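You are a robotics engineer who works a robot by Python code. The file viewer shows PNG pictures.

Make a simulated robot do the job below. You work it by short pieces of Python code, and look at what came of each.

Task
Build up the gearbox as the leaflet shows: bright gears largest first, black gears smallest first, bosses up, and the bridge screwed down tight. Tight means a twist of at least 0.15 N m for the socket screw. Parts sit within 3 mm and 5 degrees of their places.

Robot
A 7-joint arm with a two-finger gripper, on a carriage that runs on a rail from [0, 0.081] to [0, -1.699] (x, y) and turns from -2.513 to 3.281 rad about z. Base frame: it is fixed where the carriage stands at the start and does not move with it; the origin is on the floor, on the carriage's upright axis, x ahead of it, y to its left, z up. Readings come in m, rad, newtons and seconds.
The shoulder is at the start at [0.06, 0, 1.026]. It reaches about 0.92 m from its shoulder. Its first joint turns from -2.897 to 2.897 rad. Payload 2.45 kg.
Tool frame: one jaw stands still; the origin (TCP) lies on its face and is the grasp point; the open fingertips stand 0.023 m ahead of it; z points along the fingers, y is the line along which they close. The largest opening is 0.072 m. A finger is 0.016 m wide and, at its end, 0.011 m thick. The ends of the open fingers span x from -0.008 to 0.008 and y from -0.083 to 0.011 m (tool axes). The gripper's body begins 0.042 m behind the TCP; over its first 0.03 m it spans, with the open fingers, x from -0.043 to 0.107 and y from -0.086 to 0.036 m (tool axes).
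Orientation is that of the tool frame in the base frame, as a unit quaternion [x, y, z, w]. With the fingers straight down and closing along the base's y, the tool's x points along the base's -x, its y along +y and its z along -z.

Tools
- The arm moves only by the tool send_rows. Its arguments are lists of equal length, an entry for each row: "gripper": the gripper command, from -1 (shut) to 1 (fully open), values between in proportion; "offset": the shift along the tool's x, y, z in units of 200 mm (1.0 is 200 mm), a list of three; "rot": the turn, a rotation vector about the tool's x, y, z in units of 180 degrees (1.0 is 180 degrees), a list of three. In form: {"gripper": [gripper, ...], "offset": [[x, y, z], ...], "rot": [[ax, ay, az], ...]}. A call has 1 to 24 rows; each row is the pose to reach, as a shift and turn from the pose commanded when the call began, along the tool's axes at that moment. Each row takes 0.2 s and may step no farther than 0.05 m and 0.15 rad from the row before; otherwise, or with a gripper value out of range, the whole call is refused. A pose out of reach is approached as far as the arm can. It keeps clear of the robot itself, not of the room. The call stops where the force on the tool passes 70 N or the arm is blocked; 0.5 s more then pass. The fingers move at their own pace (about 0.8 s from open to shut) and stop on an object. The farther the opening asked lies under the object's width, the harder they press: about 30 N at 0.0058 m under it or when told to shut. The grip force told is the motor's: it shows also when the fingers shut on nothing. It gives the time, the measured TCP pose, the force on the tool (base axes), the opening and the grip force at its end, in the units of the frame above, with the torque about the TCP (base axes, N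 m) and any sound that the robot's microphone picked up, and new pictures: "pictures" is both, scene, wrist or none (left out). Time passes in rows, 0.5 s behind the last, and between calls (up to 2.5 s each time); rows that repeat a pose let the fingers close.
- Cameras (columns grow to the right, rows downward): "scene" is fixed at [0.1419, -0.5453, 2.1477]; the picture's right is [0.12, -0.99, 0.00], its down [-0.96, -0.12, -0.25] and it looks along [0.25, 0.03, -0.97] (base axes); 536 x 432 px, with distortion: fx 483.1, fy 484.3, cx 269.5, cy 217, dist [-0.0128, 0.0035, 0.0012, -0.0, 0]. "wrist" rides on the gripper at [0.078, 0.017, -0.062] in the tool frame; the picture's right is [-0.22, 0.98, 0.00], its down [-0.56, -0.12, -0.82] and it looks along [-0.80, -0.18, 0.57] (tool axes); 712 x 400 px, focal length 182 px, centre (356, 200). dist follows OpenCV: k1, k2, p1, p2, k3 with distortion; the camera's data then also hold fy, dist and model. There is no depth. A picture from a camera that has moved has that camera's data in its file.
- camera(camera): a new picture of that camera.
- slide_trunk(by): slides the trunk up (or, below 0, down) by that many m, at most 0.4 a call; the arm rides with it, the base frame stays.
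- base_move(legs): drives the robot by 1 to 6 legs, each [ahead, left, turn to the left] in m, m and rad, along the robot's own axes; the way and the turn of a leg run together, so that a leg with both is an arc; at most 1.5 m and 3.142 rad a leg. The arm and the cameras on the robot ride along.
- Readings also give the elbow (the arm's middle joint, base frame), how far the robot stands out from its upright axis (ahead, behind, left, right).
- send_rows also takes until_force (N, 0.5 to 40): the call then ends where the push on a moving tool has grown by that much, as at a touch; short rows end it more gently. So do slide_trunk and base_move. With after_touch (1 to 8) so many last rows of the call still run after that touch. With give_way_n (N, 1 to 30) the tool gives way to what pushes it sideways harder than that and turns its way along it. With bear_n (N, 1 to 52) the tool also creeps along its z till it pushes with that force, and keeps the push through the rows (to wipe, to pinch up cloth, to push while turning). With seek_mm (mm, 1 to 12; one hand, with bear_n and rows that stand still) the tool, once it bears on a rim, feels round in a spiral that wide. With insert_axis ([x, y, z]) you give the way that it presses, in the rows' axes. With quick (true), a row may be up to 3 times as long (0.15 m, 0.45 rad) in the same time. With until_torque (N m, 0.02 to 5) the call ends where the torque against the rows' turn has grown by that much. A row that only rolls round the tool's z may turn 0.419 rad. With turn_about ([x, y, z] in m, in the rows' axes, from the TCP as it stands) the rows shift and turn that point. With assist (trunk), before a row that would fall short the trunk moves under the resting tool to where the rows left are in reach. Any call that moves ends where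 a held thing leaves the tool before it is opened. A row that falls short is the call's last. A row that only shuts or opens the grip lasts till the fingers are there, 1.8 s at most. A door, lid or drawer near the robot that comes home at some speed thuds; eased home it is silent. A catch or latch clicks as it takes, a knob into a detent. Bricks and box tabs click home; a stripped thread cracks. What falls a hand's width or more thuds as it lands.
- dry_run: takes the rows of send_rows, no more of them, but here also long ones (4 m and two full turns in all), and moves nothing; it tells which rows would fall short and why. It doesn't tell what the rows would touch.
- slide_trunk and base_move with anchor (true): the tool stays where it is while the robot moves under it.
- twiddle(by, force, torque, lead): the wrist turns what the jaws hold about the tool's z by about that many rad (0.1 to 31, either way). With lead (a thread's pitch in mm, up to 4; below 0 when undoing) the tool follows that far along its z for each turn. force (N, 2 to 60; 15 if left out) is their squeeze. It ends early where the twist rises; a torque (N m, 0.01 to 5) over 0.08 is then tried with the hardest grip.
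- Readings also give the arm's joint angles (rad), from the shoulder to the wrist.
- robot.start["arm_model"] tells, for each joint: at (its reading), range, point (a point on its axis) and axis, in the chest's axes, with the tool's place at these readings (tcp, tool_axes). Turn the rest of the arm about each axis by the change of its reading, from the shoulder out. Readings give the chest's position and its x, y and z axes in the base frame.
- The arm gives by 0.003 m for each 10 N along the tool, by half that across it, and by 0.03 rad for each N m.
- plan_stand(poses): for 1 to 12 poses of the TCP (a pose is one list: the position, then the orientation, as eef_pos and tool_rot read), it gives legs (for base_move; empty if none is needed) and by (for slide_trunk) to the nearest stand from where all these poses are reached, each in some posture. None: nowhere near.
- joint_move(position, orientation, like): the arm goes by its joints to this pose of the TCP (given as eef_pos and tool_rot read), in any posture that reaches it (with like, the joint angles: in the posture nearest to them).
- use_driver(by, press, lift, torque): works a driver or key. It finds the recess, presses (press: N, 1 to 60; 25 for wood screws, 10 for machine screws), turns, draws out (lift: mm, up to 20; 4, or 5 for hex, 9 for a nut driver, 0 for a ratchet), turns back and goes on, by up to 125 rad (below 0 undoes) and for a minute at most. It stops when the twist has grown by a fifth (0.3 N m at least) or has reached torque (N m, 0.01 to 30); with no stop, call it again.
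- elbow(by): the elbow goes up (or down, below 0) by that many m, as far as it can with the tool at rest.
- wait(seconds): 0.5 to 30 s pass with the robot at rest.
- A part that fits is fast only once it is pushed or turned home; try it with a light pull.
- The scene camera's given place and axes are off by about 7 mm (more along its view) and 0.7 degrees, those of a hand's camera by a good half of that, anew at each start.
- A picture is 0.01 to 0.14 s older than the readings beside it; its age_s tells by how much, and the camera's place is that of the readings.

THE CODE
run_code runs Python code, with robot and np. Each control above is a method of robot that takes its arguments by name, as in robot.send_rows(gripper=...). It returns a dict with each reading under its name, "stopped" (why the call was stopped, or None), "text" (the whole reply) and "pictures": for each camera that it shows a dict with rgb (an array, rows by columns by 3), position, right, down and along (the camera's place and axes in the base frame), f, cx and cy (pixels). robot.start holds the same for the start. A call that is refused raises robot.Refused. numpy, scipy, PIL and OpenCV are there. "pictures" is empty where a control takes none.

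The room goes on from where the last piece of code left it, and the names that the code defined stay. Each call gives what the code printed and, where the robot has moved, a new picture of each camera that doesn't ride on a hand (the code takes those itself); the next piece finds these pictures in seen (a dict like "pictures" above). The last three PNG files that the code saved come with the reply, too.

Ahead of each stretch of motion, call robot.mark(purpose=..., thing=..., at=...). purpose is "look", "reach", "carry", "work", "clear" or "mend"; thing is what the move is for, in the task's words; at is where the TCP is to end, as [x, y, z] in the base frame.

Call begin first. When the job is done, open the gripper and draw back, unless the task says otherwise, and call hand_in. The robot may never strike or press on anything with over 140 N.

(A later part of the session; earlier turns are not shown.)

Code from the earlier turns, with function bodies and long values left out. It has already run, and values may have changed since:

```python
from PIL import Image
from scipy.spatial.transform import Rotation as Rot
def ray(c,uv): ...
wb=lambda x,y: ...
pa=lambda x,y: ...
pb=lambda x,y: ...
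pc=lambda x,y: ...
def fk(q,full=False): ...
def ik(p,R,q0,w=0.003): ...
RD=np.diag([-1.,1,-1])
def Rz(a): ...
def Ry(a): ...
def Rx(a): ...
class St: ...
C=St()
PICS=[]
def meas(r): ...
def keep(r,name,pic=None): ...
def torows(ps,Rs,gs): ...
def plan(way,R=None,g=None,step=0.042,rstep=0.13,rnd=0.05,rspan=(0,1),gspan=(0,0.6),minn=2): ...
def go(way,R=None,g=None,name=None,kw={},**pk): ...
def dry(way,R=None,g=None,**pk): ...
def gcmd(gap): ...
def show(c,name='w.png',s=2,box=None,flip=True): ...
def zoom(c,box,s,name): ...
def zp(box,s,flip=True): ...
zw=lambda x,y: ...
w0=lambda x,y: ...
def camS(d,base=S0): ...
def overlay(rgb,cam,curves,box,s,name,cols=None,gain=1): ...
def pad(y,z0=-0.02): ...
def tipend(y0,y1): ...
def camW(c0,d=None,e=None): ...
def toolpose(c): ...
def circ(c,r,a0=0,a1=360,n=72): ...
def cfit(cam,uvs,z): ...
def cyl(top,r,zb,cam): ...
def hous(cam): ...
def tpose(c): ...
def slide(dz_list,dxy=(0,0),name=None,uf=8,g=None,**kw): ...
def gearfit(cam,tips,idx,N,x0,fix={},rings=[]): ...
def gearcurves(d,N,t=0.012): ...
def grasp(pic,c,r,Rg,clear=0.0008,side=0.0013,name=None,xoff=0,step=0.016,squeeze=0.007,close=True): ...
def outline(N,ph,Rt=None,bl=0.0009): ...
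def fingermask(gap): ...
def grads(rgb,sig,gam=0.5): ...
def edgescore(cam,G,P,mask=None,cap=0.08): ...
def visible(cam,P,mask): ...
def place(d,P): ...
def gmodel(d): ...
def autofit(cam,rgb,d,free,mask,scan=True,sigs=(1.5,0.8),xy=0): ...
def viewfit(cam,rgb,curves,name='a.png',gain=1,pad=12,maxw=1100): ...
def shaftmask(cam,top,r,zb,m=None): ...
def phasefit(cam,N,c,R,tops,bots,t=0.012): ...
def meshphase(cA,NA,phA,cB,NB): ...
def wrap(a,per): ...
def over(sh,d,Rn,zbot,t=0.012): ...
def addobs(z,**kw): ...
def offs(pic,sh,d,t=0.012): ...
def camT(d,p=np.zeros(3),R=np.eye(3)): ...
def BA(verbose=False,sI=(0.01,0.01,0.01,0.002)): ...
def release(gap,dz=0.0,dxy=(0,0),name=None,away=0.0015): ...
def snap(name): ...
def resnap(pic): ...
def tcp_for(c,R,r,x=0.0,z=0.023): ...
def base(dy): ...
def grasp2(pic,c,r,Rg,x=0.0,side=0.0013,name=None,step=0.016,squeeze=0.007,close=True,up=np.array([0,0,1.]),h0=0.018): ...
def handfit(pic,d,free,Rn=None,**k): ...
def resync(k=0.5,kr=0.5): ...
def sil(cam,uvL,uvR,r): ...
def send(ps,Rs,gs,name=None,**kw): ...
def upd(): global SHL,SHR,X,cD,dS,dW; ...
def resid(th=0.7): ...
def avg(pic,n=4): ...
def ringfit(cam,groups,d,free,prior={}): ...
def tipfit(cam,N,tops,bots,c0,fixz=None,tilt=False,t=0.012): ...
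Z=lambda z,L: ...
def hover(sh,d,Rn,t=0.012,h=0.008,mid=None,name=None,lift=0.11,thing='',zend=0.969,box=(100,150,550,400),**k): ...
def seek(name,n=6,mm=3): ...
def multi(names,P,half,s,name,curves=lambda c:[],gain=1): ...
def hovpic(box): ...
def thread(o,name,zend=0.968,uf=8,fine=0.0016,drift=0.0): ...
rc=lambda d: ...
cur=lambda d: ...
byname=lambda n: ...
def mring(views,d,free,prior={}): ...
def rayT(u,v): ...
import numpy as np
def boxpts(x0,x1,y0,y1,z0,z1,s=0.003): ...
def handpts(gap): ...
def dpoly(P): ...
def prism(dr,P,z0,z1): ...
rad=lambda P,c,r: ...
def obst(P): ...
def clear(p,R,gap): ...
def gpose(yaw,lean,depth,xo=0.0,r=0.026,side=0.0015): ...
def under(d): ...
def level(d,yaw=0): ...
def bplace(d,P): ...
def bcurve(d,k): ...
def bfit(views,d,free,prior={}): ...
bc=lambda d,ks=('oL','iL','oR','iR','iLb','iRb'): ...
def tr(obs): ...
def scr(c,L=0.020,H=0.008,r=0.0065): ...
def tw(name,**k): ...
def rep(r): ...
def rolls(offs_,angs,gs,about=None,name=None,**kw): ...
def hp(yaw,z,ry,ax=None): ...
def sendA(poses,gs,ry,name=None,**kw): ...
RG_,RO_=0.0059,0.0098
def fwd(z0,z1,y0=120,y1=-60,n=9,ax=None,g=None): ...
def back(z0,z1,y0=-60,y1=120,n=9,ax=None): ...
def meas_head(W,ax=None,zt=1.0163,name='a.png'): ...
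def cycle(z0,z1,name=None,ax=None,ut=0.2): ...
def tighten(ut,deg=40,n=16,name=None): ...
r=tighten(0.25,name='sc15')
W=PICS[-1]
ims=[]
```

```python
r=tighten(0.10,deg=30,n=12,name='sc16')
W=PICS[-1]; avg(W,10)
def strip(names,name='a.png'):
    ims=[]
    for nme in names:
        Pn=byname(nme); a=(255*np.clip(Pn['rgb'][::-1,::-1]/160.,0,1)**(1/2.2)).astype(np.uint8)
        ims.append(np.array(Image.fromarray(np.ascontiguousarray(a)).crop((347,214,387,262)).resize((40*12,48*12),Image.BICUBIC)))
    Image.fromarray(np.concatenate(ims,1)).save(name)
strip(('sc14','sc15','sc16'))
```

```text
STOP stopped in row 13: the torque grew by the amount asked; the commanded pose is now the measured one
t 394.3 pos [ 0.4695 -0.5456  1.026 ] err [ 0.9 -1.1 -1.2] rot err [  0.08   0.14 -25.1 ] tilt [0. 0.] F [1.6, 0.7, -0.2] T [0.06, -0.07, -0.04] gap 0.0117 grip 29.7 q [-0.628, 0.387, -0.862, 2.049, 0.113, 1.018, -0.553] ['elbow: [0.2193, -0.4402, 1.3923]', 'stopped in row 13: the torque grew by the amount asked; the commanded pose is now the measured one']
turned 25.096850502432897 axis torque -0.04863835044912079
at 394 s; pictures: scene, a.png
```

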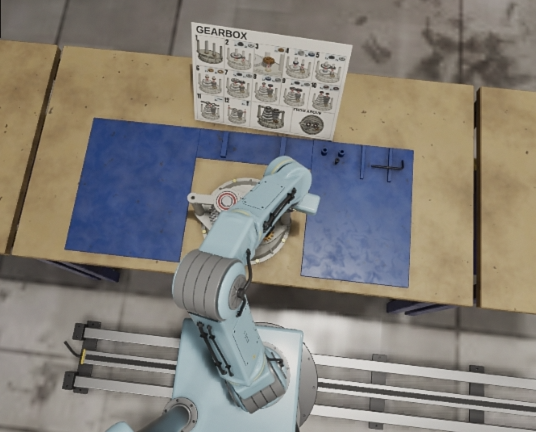

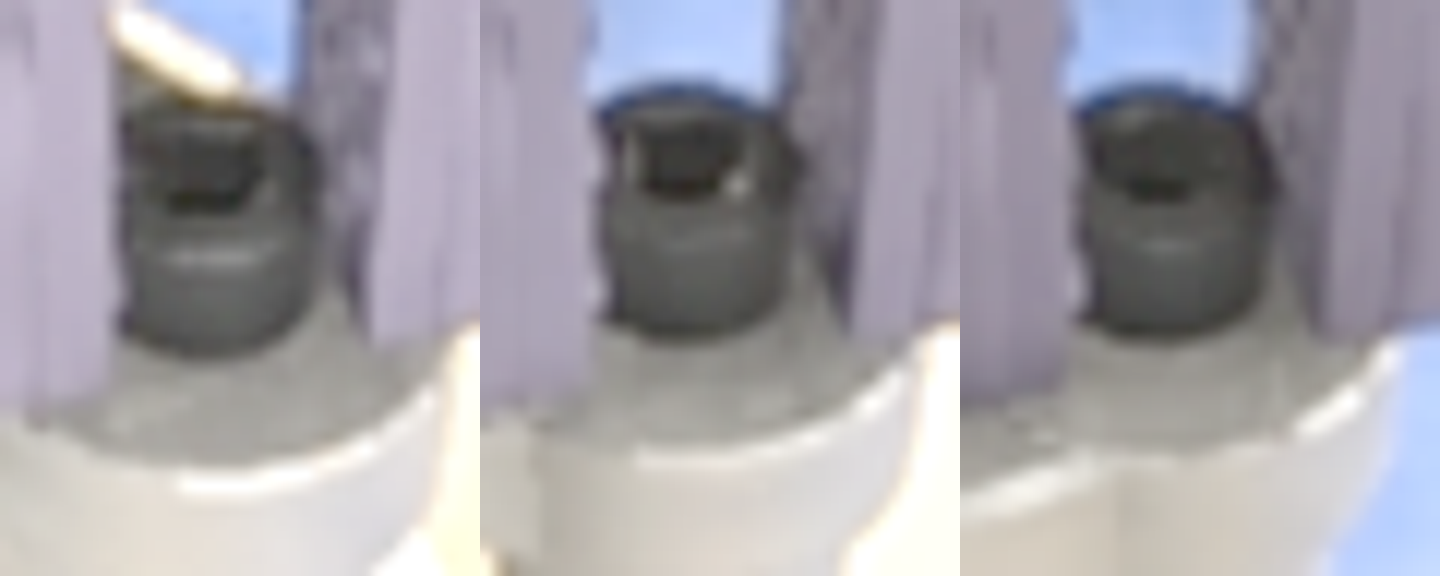

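```python
r=tighten(0.22,deg=50,n=20,name='sc17')
W=PICS[-1]; avg(W,10); strip(('sc15','sc16','sc17'))
```

```text
t 401.8 pos [ 0.4749 -0.5489  1.028 ] err [ 1.3 -0.5  2. ] rot err [-0.16 -0.04  0.33] tilt [ 0.0008 -0.0027] F [-1.6, 3.0, -0.4] T [0.06, -0.03, 0.14] gap 0.0119 grip 29.5 q [-0.763, 0.49, -1.087, 2.035, 0.246, 1.098, 0.126] ['elbow: [0.2336, -0.4043, 1.3729]']
turned 49.67390705142668 axis torque 0.16003518456404364
at 402 s; pictures: scene, a.png
```

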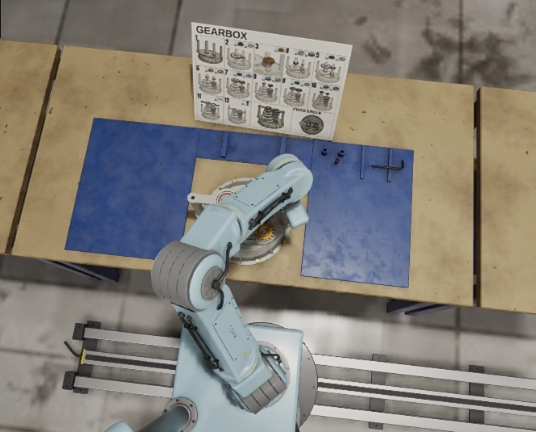

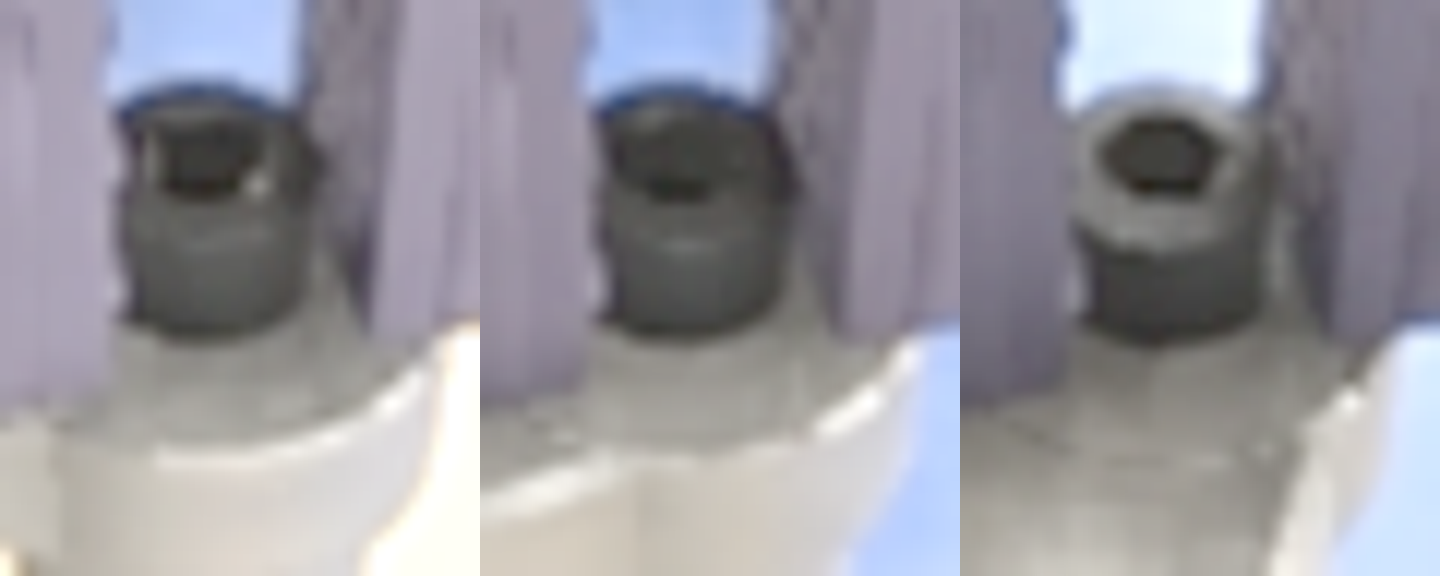

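```python
def torq(n=8):
    out=[]
    for i in range(n):
        rr=robot.camera(camera='wrist')
        if 'torque' not in rr: return None
        mp,mR=meas(rr); out.append((np.array(rr['torque'])+np.cross(mR[:,1]*RG_,rr['contact_force']))[2])
    return np.mean(out),np.std(out)
print(torq())
r=tighten(0.14,deg=60,n=16,name='sc18')
print(torq())
W=PICS[-1]; avg(W,6); strip(('sc16','sc17','sc18'))
```

```text
None
t 406.0 pos [ 0.4755 -0.554   1.0264] err [1.8 0.3 0.4] rot err [ 0.06 -0.1   0.84] tilt [0.0017 0.001 ] F [0.8, 0.1, 0.8] T [-0.02, 0.0, 0.12] gap 0.0119 grip 30.2 q [-0.873, 0.696, -1.375, 2.033, 0.424, 1.293, 0.841] ['elbow: [0.2605, -0.3404, 1.3305]']
turned 59.15995591103727 axis torque 0.1227749848609304
None
at 406 s; pictures: scene, a.png
```

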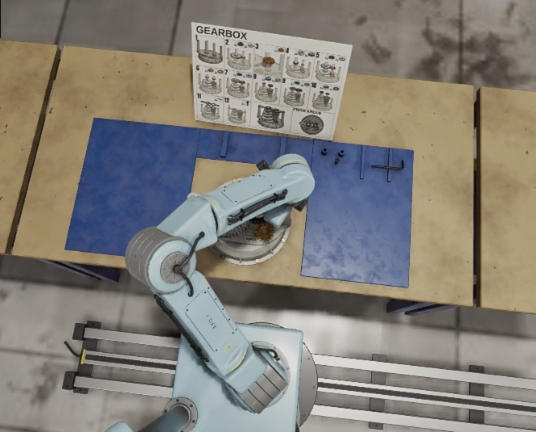

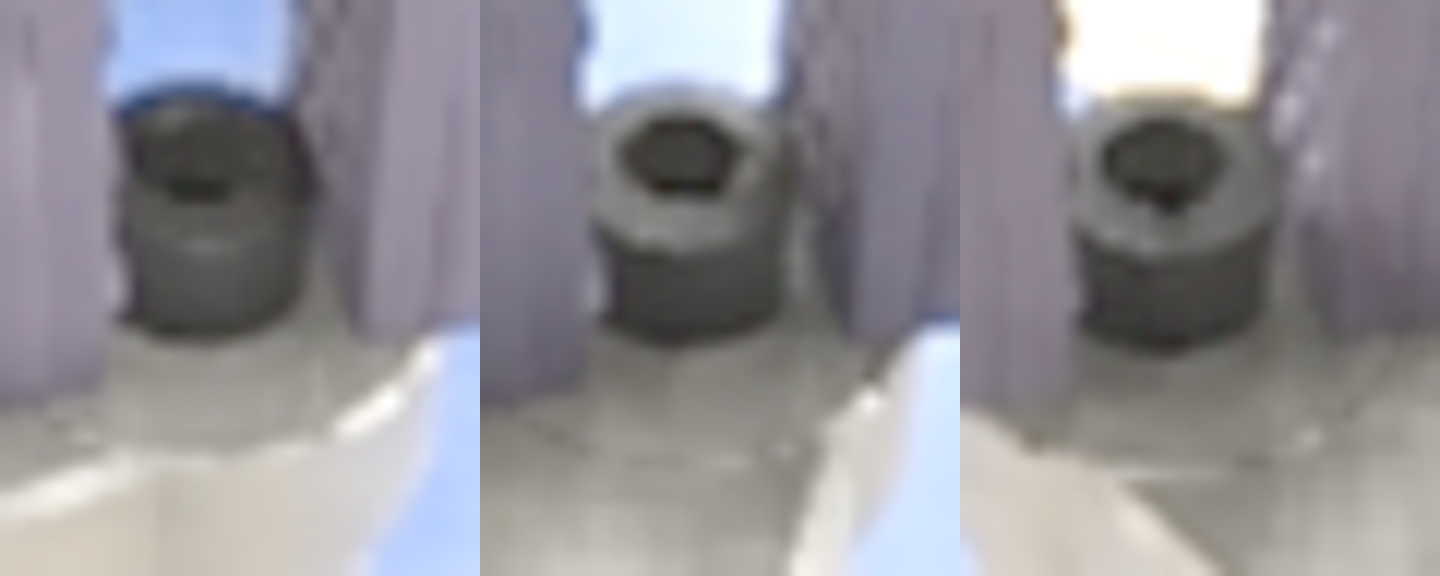

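```python
def torq(n=6):
    out=[]
    for i in range(n):
        rr=robot.wait(seconds=0.5); mp,mR=meas(rr); out.append((np.array(rr['torque'])+np.cross(mR[:,1]*RG_,rr['contact_force']))[2])
    print(np.round(out,3),'mean',np.mean(out),rr['contact_force'],Rot.from_matrix(mR@C.R.T).as_rotvec(degrees=True)); return rr
rr=torq(); print(rr['text'])
```

```text
[0.076 0.052 0.048 0.041 0.038 0.031] mean 0.047549701156721934 [-0.1, 0.2, 0.9] [-0.099  -0.0578  0.2301]
time_s: 409.1
eef_pos: [0.4755, -0.554, 1.0264]
tool_rot: [0.862, 0.506, 0.0, 0.001]
contact_force: [-0.1, 0.2, 0.9]
mean force: [-0.53, -0.7, -0.3]
torque: [-0.02, -0.04, 0.03]
finger_gap: 0.0119
grip_force: 29.7
joint angles: [-0.873, 0.698, -1.379, 2.033, 0.426, 1.297, 0.848]
elbow: [0.2605, -0.3418, 1.331]
trunk travel left (down, up): [-0.508, 0.082]
robot x, y, heading: [-0.0001, -0.5235, 0.004]
stands out: [0.556, 0.228, 0.814, 1.387]
chest position: [0.0014, -0.5233, 1.0252]
chest axes: [[1.0, 0.0049, 0.0], [-0.0049, 1.0, 0.0], [0.0, 0.0, 1.0]]
at 409 s; pictures: scene
```

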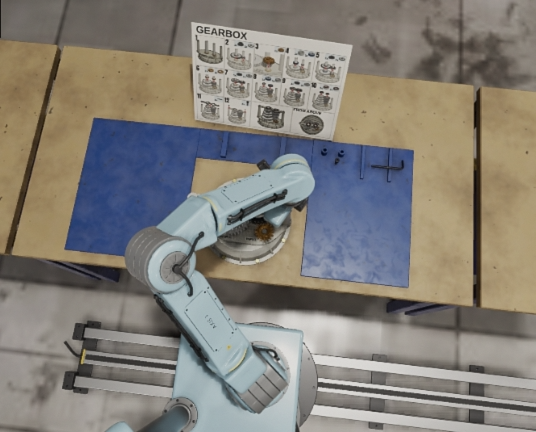

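```python
y0=Rot.from_matrix(C.R@RD.T).as_rotvec(degrees=True)[2]; print(y0)
P,G=back(C.p[2],1.0258,y0=y0,y1=20,n=8)
P+=[hp(20,1.0255,0.0068),hp(20,1.0255,RG_),hp(20,1.0255,RG_)]; G+=[gcmd(0.0135),-1,-1]
r=sendA(P,G,RG_,'sc19',quick=True)
W=PICS[-1]; avg(W,6)
r=tighten(0.20,deg=36,n=12,name='sc20')
W=PICS[-1]; avg(W,6); strip(('sc18','sc19','sc20'))
```

```text
-119.4036166299157
t 411.9 pos [ 0.4682 -0.5457  1.0265] err [0.3 0.3 1. ] rot err [-0.13  0.09  0.62] tilt [-0.0016 -0.0023] F [-0.3, -0.7, 7.4] T [-0.04, -0.06, 0.05] gap 0.0118 grip 29.6 q [-0.494, 0.339, -0.677, 2.056, 0.017, 0.977, -0.956] ['elbow: [0.2156, -0.4631, 1.3999]']
t 416.5 pos [ 0.4723 -0.5454  1.027 ] err [0.8 0.4 1.5] rot err [-0.1   0.13  0.49] tilt [-0.0023 -0.0017] F [-4.3, -0.9, 7.6] T [-0.08, 0.03, 0.03] gap 0.0121 grip 29.4 q [-0.614, 0.391, -0.845, 2.046, 0.108, 1.014, -0.438] ['elbow: [0.2227, -0.443, 1.3909]']
turned 35.514841206961115 axis torque 0.0530251488941406
at 417 s; pictures: scene, a.png
```

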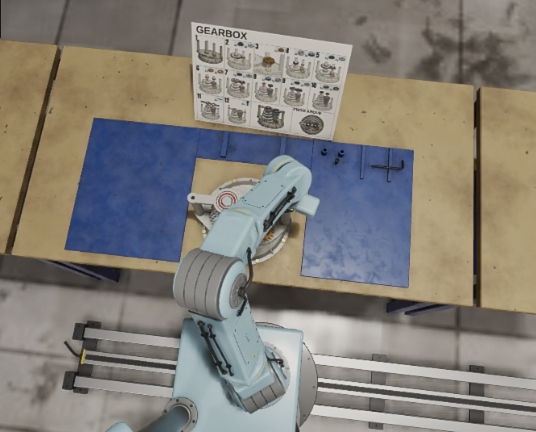

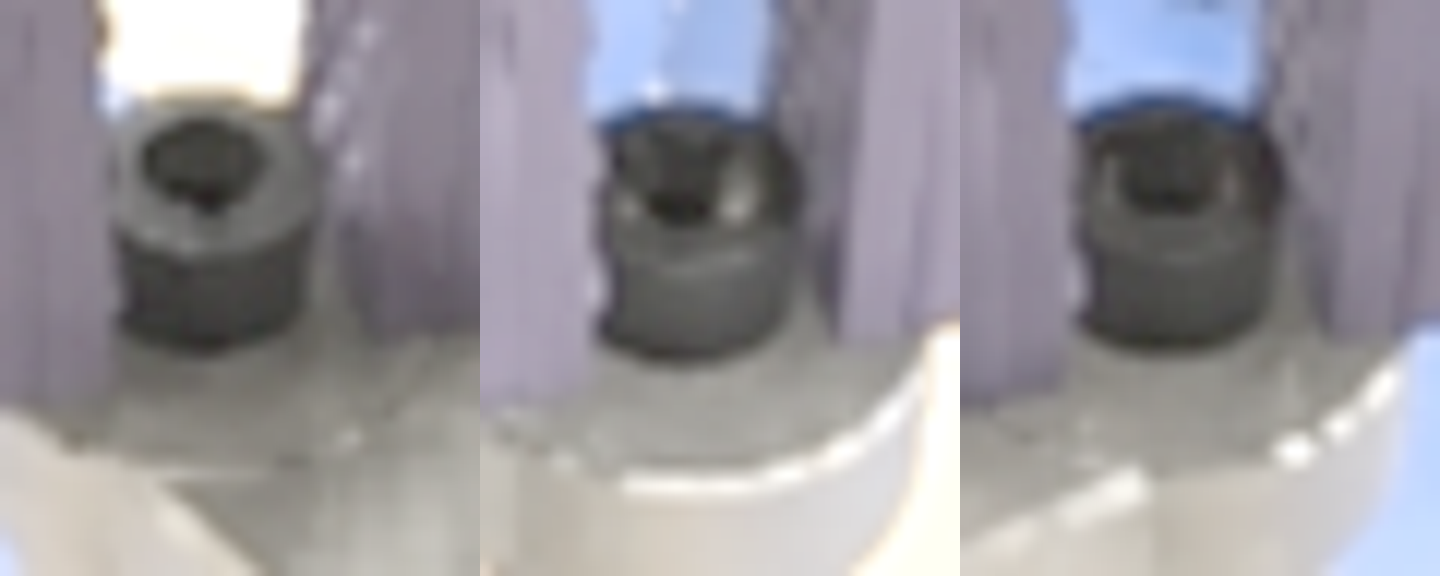

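```python
def probe(ut,deg=8,n=8,dz=0.0,dy=0.0,name=None,pre=0):
    A=np.array([0,-RG_,0]); P0=C.p+C.R@A+[0,0,dz]; poses=[]
    for a in [0]*pre+list(np.linspace(0,deg,n+1)[1:]):
        R=C.R@Rot.from_rotvec([0,0,np.radians(a)]).as_matrix(); poses.append((P0-R@A-R[:,1]*dy,R))
    R0=meas(C.last)[1]
    r=sendA(poses,[-1]*len(poses),RG_,name,until_torque=ut)
    if r['stopped']: C.p,C.R=meas(r)
    mp,mR=meas(r); F=np.array(r['contact_force']); T=np.array(r['torque'])+np.cross(-mR@A,F)
    print('>> stop' if r['stopped'] else '>> none',ut,'turned',round(Rot.from_matrix(R0.T@mR).as_rotvec(degrees=True)[2],1),'axis torque',round(T[2],3),'F tool',np.round(mR.T@F,1)); return r
r=send([C.p+[-0.0005,0,0.0014]]*2,[C.R]*2,[-1,-1])
r=probe(0.09)
if r['stopped']: r=probe(0.14)
```

```text
None stop None pos [ 0.4723 -0.5454  1.0271] err mm [1.3 0.4 0.2] rot err deg [-0.11  0.02  0.26] F [-1.9, -0.2, 2.1] T [-0.01, -0.04, -0.03] gap 0.0121 grip 29.8 q [-0.614, 0.389, -0.845, 2.046, 0.108, 1.014, -0.435] []
t 419.6 pos [ 0.473  -0.546   1.0275] err [1.2 0.1 0.6] rot err [0.   0.   0.46] tilt [0. 0.] F [-0.9, -0.6, -4.0] T [-0.01, 0.01, 0.07] gap 0.0121 grip 29.9 q [-0.635, 0.4, -0.878, 2.044, 0.129, 1.023, -0.325] ['elbow: [0.2246, -0.4373, 1.3898]']
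>> none 0.09 turned 7.8 axis torque 0.073 F tool [ 0.6 -0.9  4. ]
at 420 s; pictures: scene
```

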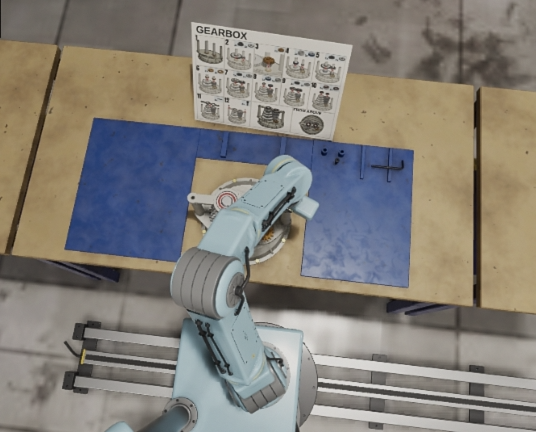

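```python
W=tw('sc21',by=1.0,force=30,torque=0.2,lead=0.5)
avg(W,6); show(W); strip(('sc19','sc20','sc21'))
```

```text
time_s: 426.8
eef_pos: [0.4747, -0.5473, 1.0281]
tool_rot: [0.651, 0.759, 0.001, 0.0]
contact_force: [3.4, 2.1, 0.0]
mean force: [4.11, 0.51, -0.25]
torque: [0.01, -0.07, 0.03]
finger_gap: 0.0203
grip_force: 0.0
joint angles: [-0.583, 0.386, -0.81, 2.035, 0.096, 1.011, 0.721]
elbow: [0.2239, -0.4465, 1.3904]
trunk travel left (down, up): [-0.508, 0.082]
robot x, y, heading: [-0.0001, -0.5235, 0.004]
stands out: [0.539, 0.228, 0.814, 1.387]
chest position: [0.0016, -0.5232, 1.0254]
chest axes: [[1.0, 0.0049, -0.0003], [-0.0049, 1.0, -0.0001], [0.0003, 0.0001, 1.0]]
fingers rolled: 0.995
strokes: 1
at 427 s; pictures: scene, w.png, a.png
```

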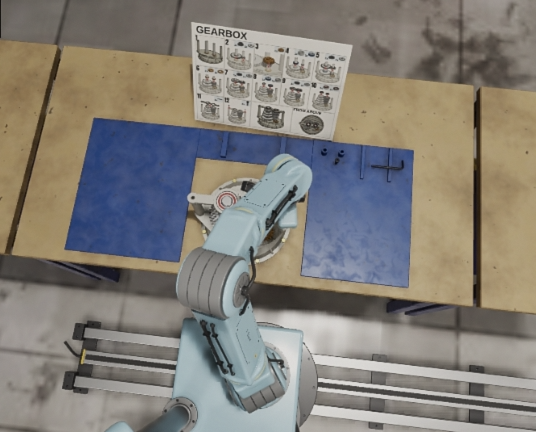

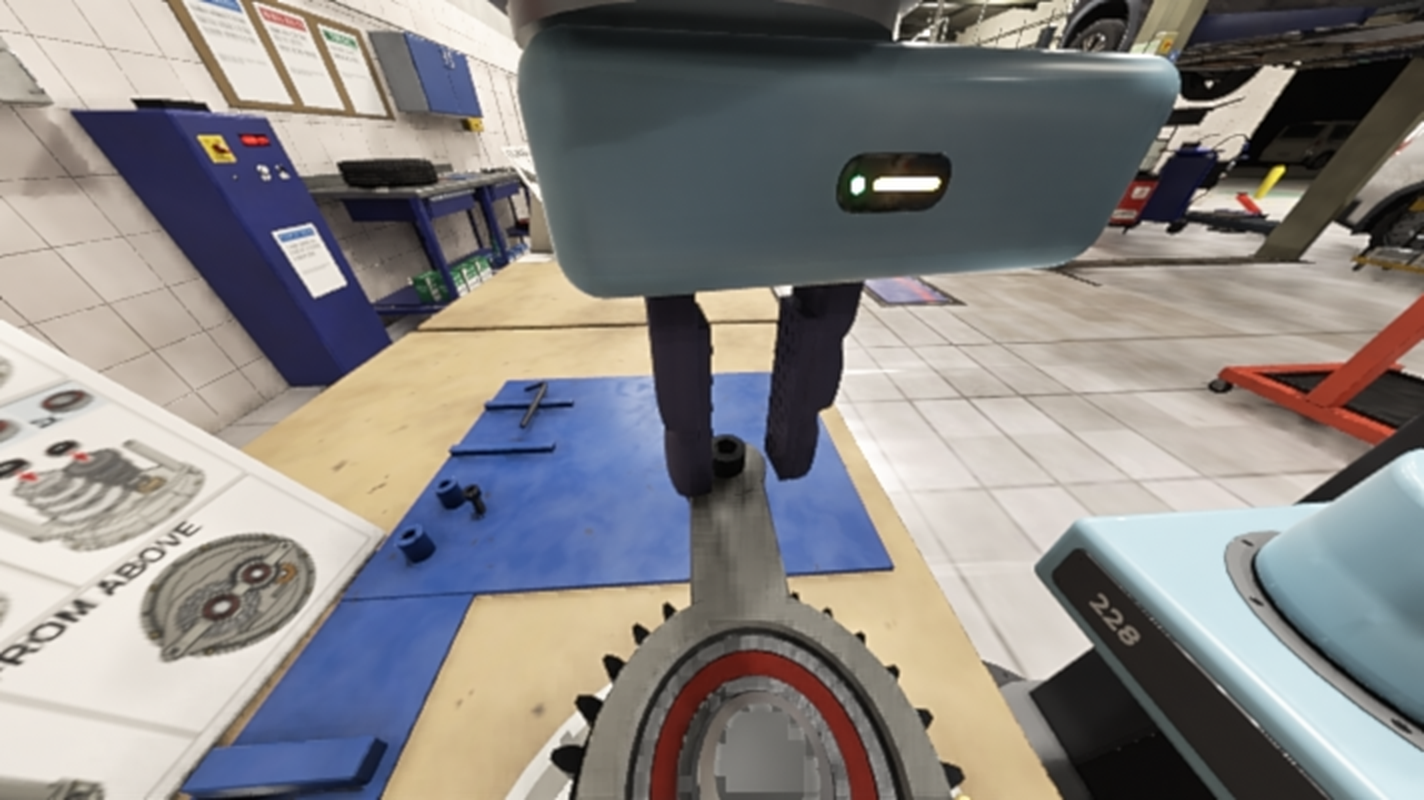

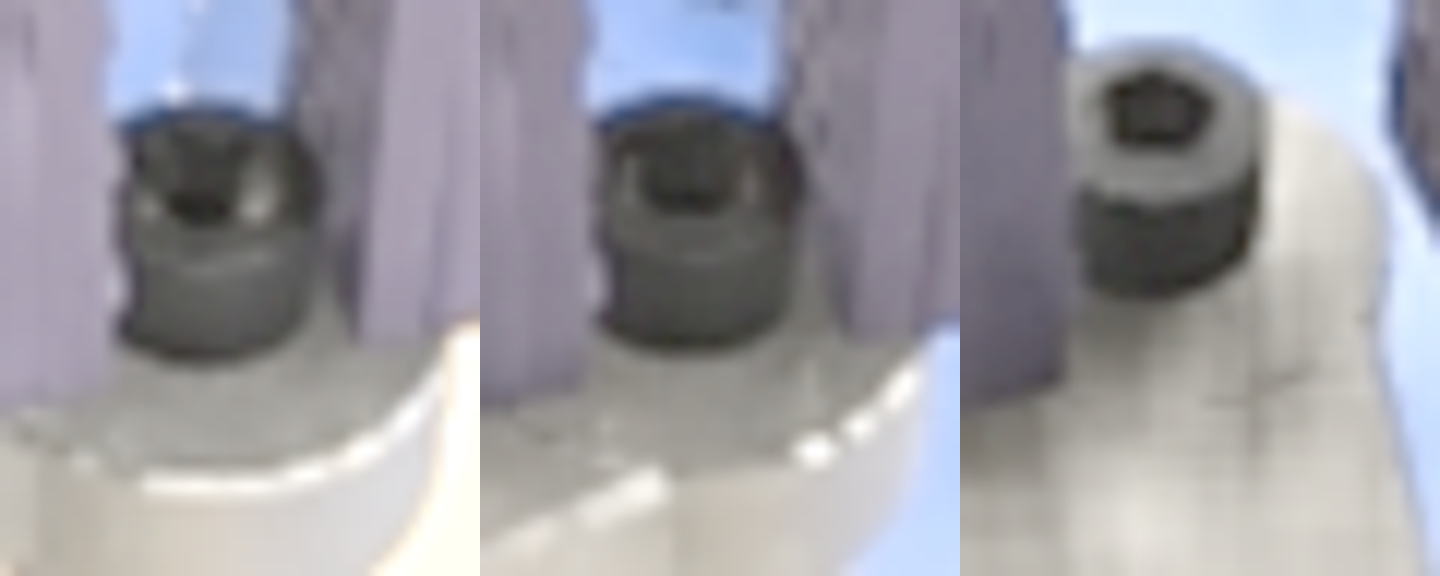

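```python
def zz(n,box,s,name,gain=1.5):
    Pn=byname(n); overlay(Pn['rgb'],camW(Pn),[],box,s,name,gain=gain); return zp(box,s)
z1=zz('c2a',(165,180,345,295),7,'a.png')
z2=zz('sc2',(440,170,660,300),6,'b.png')
z3=zz('sc21',(215,180,305,240),12,'c.png')
```

```text
at 427 s; pictures: a.png, b.png, c.png
```

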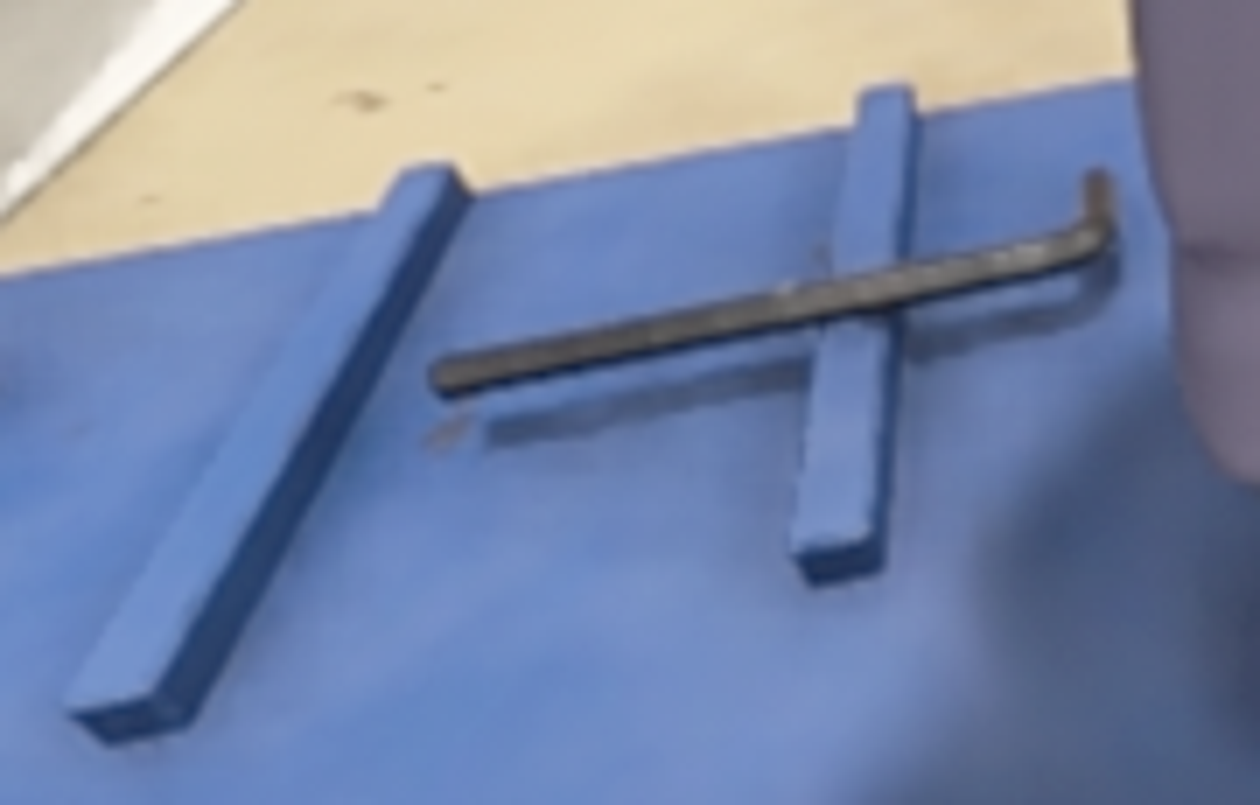

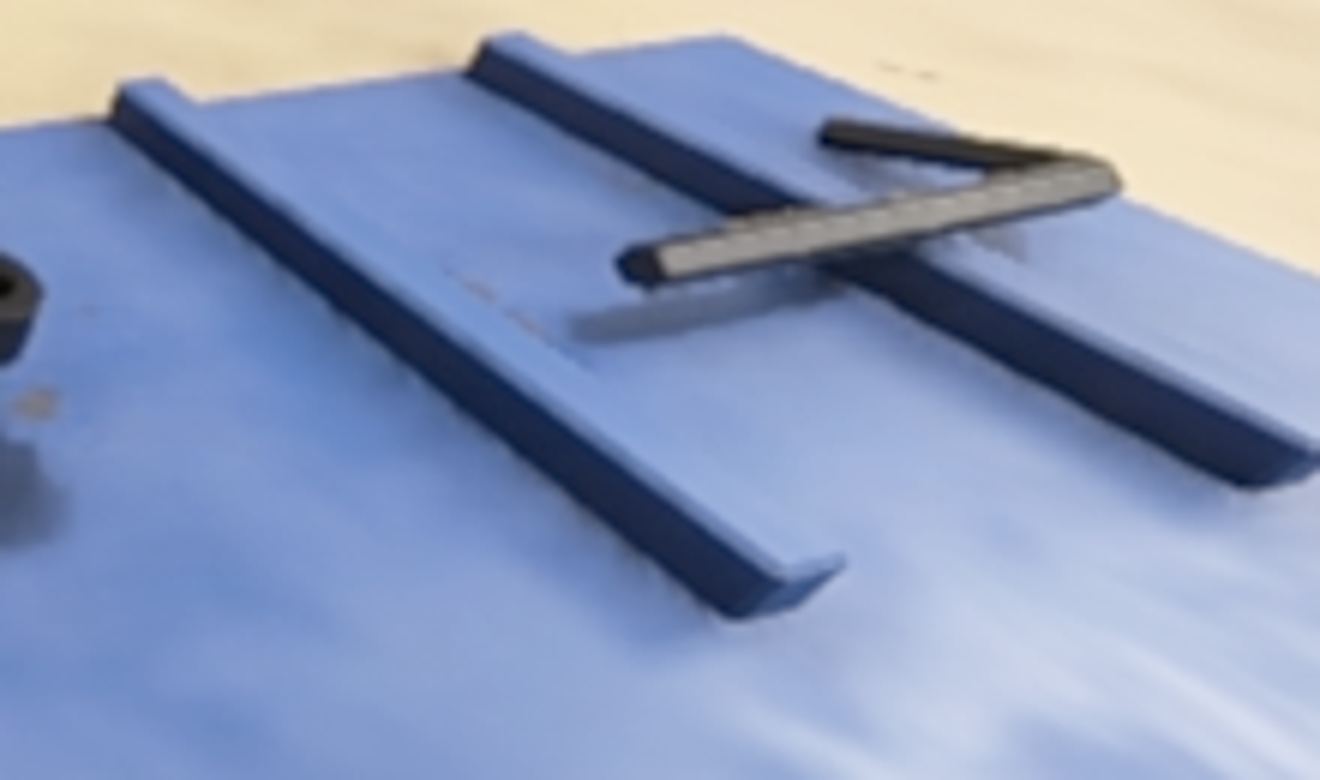

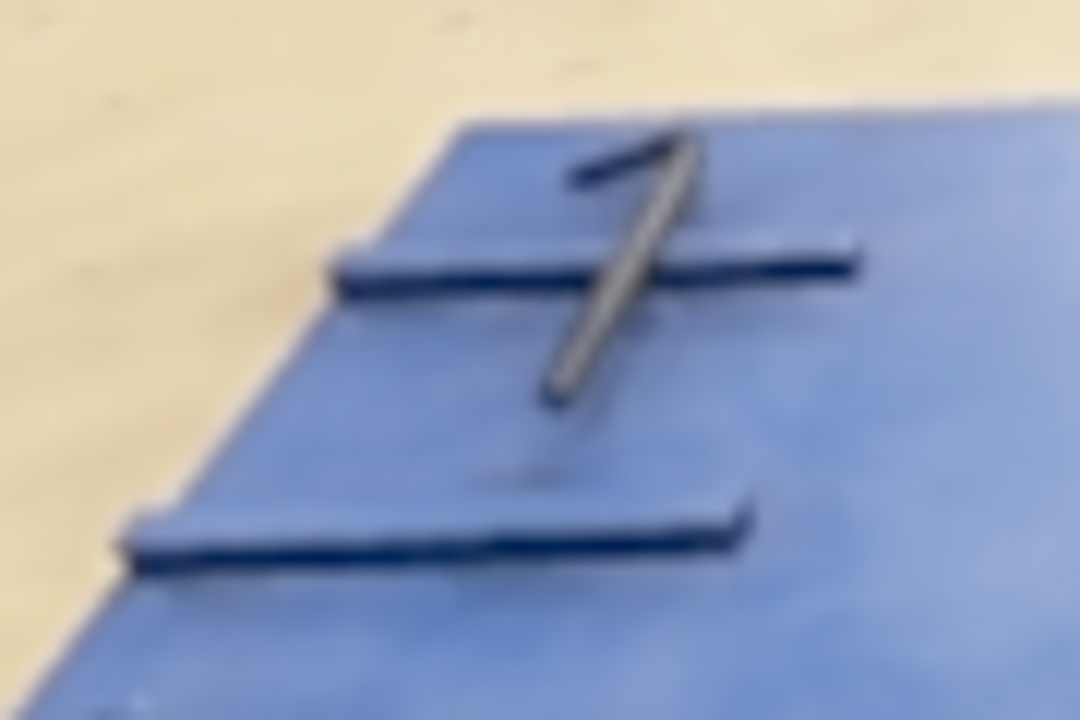

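```python
c1,c2,c3=camW(byname('c2a')),camW(byname('sc2')),camW(byname('sc21'))
K={}
for nm,(a,b,c) in dict(tip=((437,378),(638,265),(552,392)),bend=((1103,240),(1112,178),(688,140)),short=((1096,180),(826,134),(575,182)),
    r1n=((110,705),(812,568),(745,510)),r2n=((832,545),(1305,450),(857,248)),r1f=((425,168),(142,84),(128,525)),r2f=((886,90),(508,36),(340,255))).items():
    K[nm],res=tr([(c1,z1(*a)),(c2,z2(*b)),(c3,z3(*c))]); print(nm,K[nm],res)
L=K['tip']-K['bend']; Sx=K['short']-K['bend']; print(np.linalg.norm(L),np.linalg.norm(Sx),L/np.linalg.norm(L),Sx/np.linalg.norm(Sx),L@Sx/np.linalg.norm(L)/np.linalg.norm(Sx))
# thickness
d=np.linalg.norm(K['tip']-c1['position']); a=ray(c1,z1(520,345))[0]; b=ray(c1,z1(528,383))[0]; print(np.arccos(a@b)*d)
d=np.linalg.norm(K['tip']-c2['position']); a=ray(c2,z2(640,243))[0]; b=ray(c2,z2(650,288))[0]; print(np.arccos(a@b)*d)
```

```text
tip [ 0.6689 -0.785   0.8389] [array([-0.3, -0.2]), array([-2.6,  0.5]), array([ 0.5, -0.6])]
bend [ 0.6722 -0.8769  0.8369] [array([ 0.1, -0.9]), array([1.1, 0.6]), array([-0.1,  0.3])]
short [ 0.7004 -0.876   0.827 ] [array([-0.2, -1. ]), array([-1.2,  0.3]), array([0.5, 0. ])]
r1n [ 0.6295 -0.7598  0.8326] [array([-0.2, -0.9]), array([-2.3, -1.7]), array([0.9, 0.1])]
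r2n [ 0.6305 -0.8399  0.8311] [array([-0.4, -1.3]), array([-3.9, -0.3]), array([ 0.9, -0.2])]
r1f [ 0.7325 -0.7597  0.834 ] [array([-0.1, -0.4]), array([-0.8,  0.6]), array([ 0.3, -0.3])]
r2f [ 0.7323 -0.8402  0.8339] [array([-0.1, -0.2]), array([-1.2,  0.1]), array([ 0.5, -0.2])]
0.0919458464081088 0.029849696589699406 [-0.0363  0.9991  0.0213] [ 0.9426  0.0277 -0.3328] -0.013661361301659816
0.0055435119602672
0.006045125452579865
at 427 s; pictures: none, as the robot has not moved
```

```python
y0=Rot.from_matrix(C.R@RD.T).as_rotvec(degrees=True)[2]; print(y0)
P,G=back(1.0280,1.0275,y0=y0,y1=90,n=9); P,G=P[1:],G[1:]
P2,G2=fwd(1.0275,1.0272,y0=90,y1=-60,n=10,g=-1)
r=sendA(P+P2,G+G2,RG_,'sc22',quick=True,until_torque=0.22)
if r['stopped']: C.p,C.R=meas(r)
W=PICS[-1]; avg(W,8); strip(('sc13','sc17','sc22'))
```

```text
-81.23985005211536
t 431.8 pos [ 0.4748 -0.5477  1.0259] err [-0.2  0.9 -1.3] rot err [0.   0.   0.16] tilt [0. 0.] F [-0.8, 0.2, 3.6] T [-0.01, -0.03, 0.15] gap 0.0119 grip 29.5 q [-0.49, 0.358, -0.688, 2.035, 0.033, 0.991, 0.421] ['elbow: [0.2186, -0.465, 1.397]']
at 432 s; pictures: scene, a.png
```

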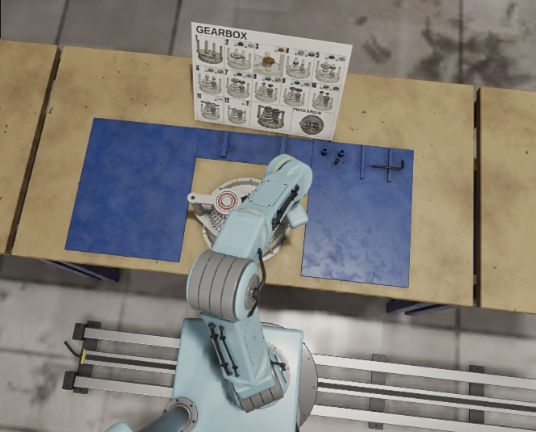

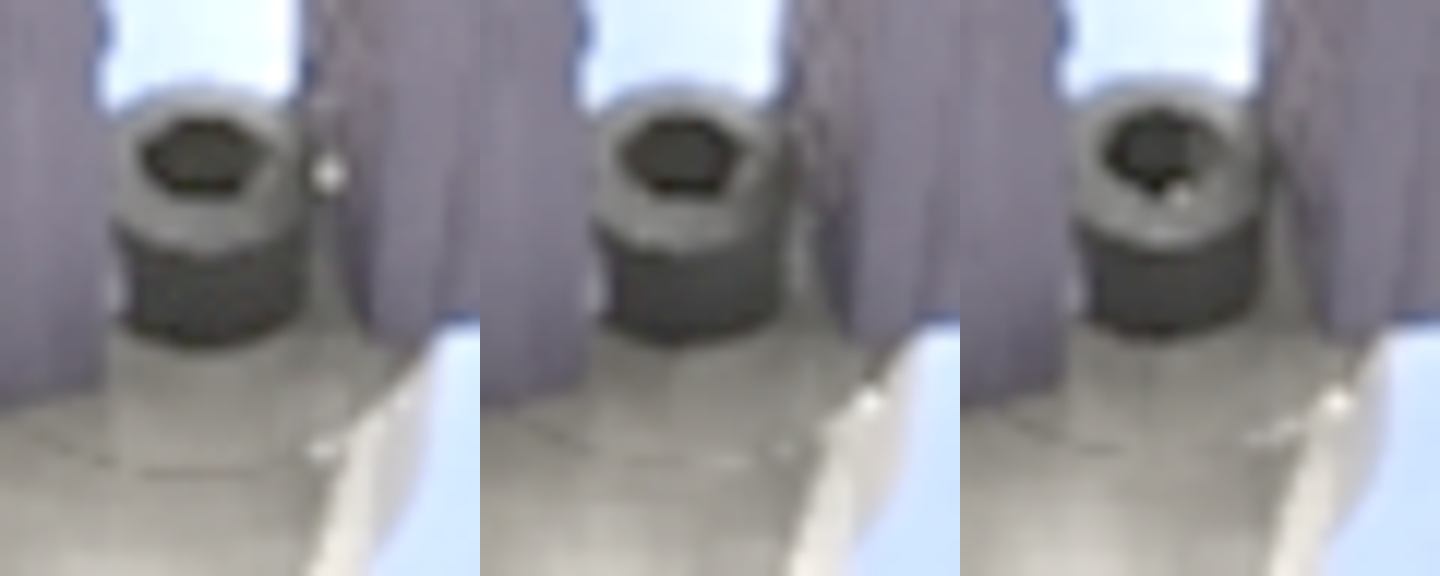

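```python
print(robot.start.keys())
S=robot.camera(camera='scene')['pictures']['scene']
Image.fromarray(S['rgb']).resize((1608,1296),Image.BICUBIC).save('s.png')
W=robot.camera(camera='wrist')['pictures']['wrist']; show(W,'w.png',2)
print(C.last['text'])
```

```text
dict_keys(['stopped', 'text', 'time_s', 'eef_pos', 'tool_rot', 'contact_force', 'torque', 'finger_gap', 'grip_force', 'joint angles', 'elbow', 'trunk travel left (down, up)', 'robot x, y, heading', 'stands out', 'chest position', 'chest axes', 'pictures', 'arm_model'])
time_s: 431.8
eef_pos: [0.4748, -0.5477, 1.0259]
tool_rot: [0.499, 0.867, 0.0, 0.0]
contact_force: [-0.8, 0.2, 3.6]
torque: [-0.01, -0.03, 0.15]
finger_gap: 0.0119
grip_force: 29.5
joint angles: [-0.49, 0.358, -0.688, 2.035, 0.033, 0.991, 0.421]
elbow: [0.2186, -0.465, 1.397]
joints allow a turn about the tool's z of: [4.538, -3.84]
trunk travel left (down, up): [-0.508, 0.082]
robot x, y, heading: [-0.0001, -0.5235, 0.004]
stands out: [0.538, 0.228, 0.814, 1.387]
chest position: [0.0012, -0.5234, 1.0257]
chest axes: [[1.0, 0.0049, 0.0002], [-0.0049, 1.0, 0.0001], [-0.0002, -0.0001, 1.0]]
at 432 s; pictures: s.png, w.png
```

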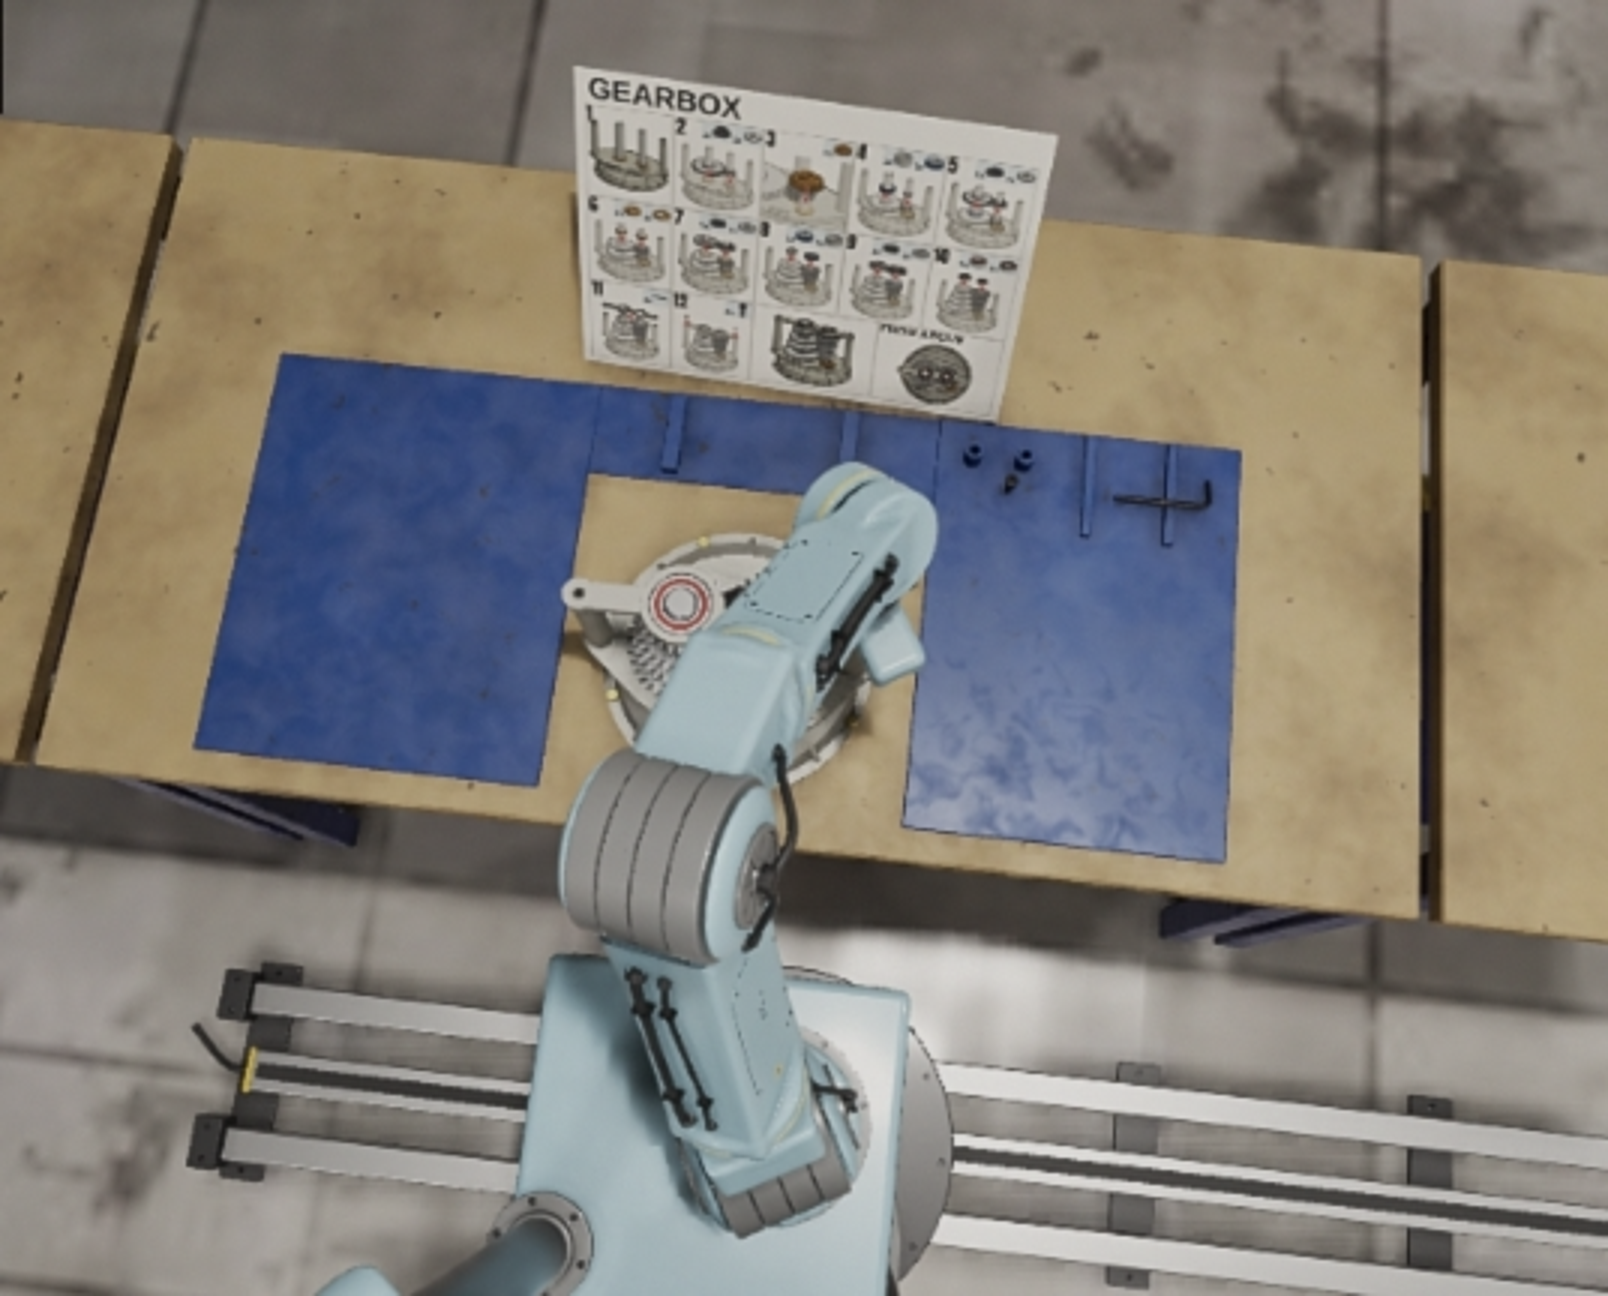

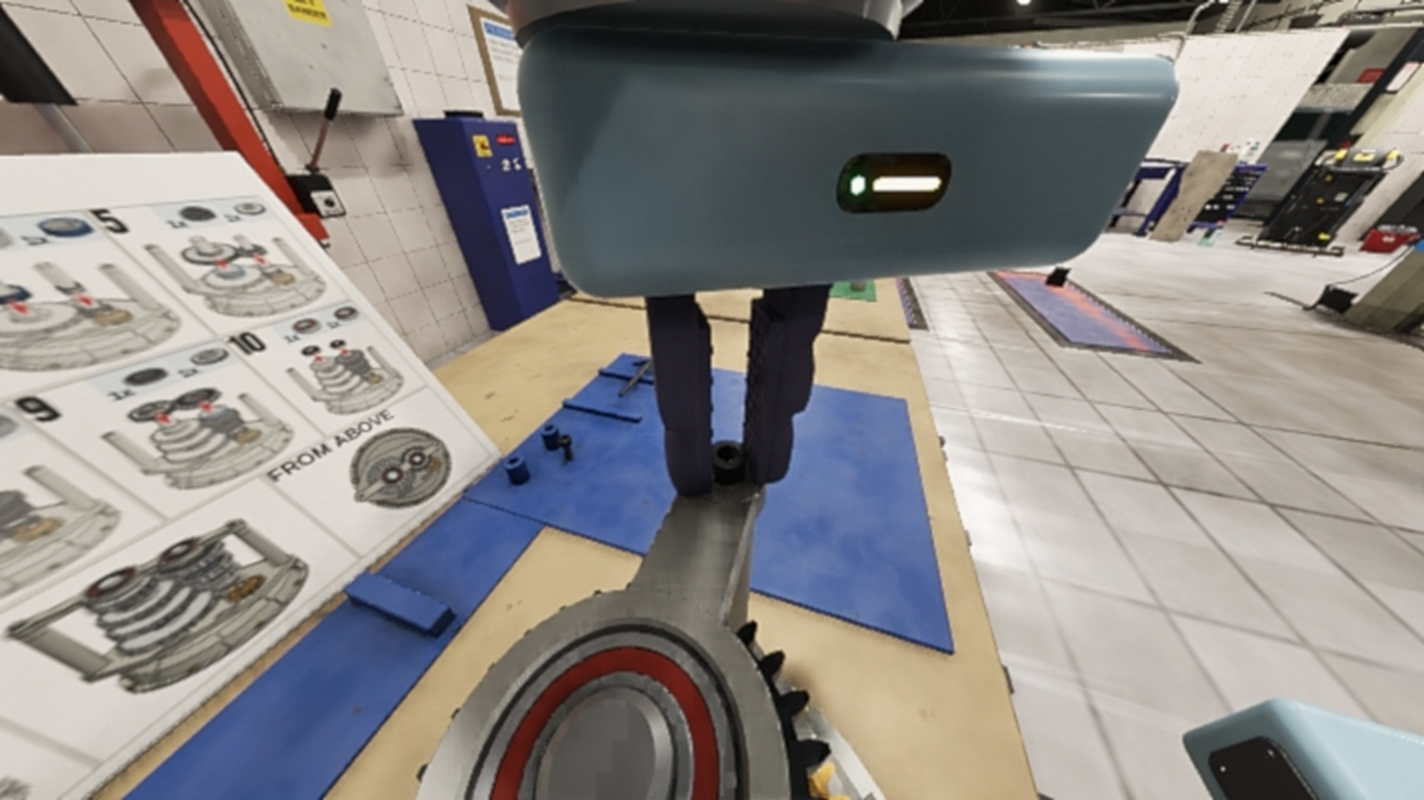

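```python
def wavg(n=12):
    return np.mean([robot.camera(camera='wrist')['pictures']['wrist']['rgb'].astype(float) for _ in range(n)],0)
def headim(a,s=24,box=(350,214,380,248),gain=2.2):
    a=a[::-1,::-1][box[1]:box[3],box[0]:box[2]]
    a=np.clip(a/110.,0,1)**(1/1.6)*255
    return Image.fromarray(a.astype(np.uint8)).resize((a.shape[1]*s,a.shape[0]*s),Image.BICUBIC)
HA=[wavg(14)]
headim(HA[0]).save('a.png')
Sa=np.mean([robot.camera(camera='scene')['pictures']['scene']['rgb'].astype(float) for _ in range(8)],0).astype(np.uint8)
Image.fromarray(Sa).crop((190,90,270,135)).resize((1280,720),Image.BICUBIC).save('b.png')
Image.fromarray(Sa).crop((310,135,420,190)).resize((1320,660),Image.BICUBIC).save('c.png')
```

```text
at 432 s; pictures: a.png, b.png, c.png
```

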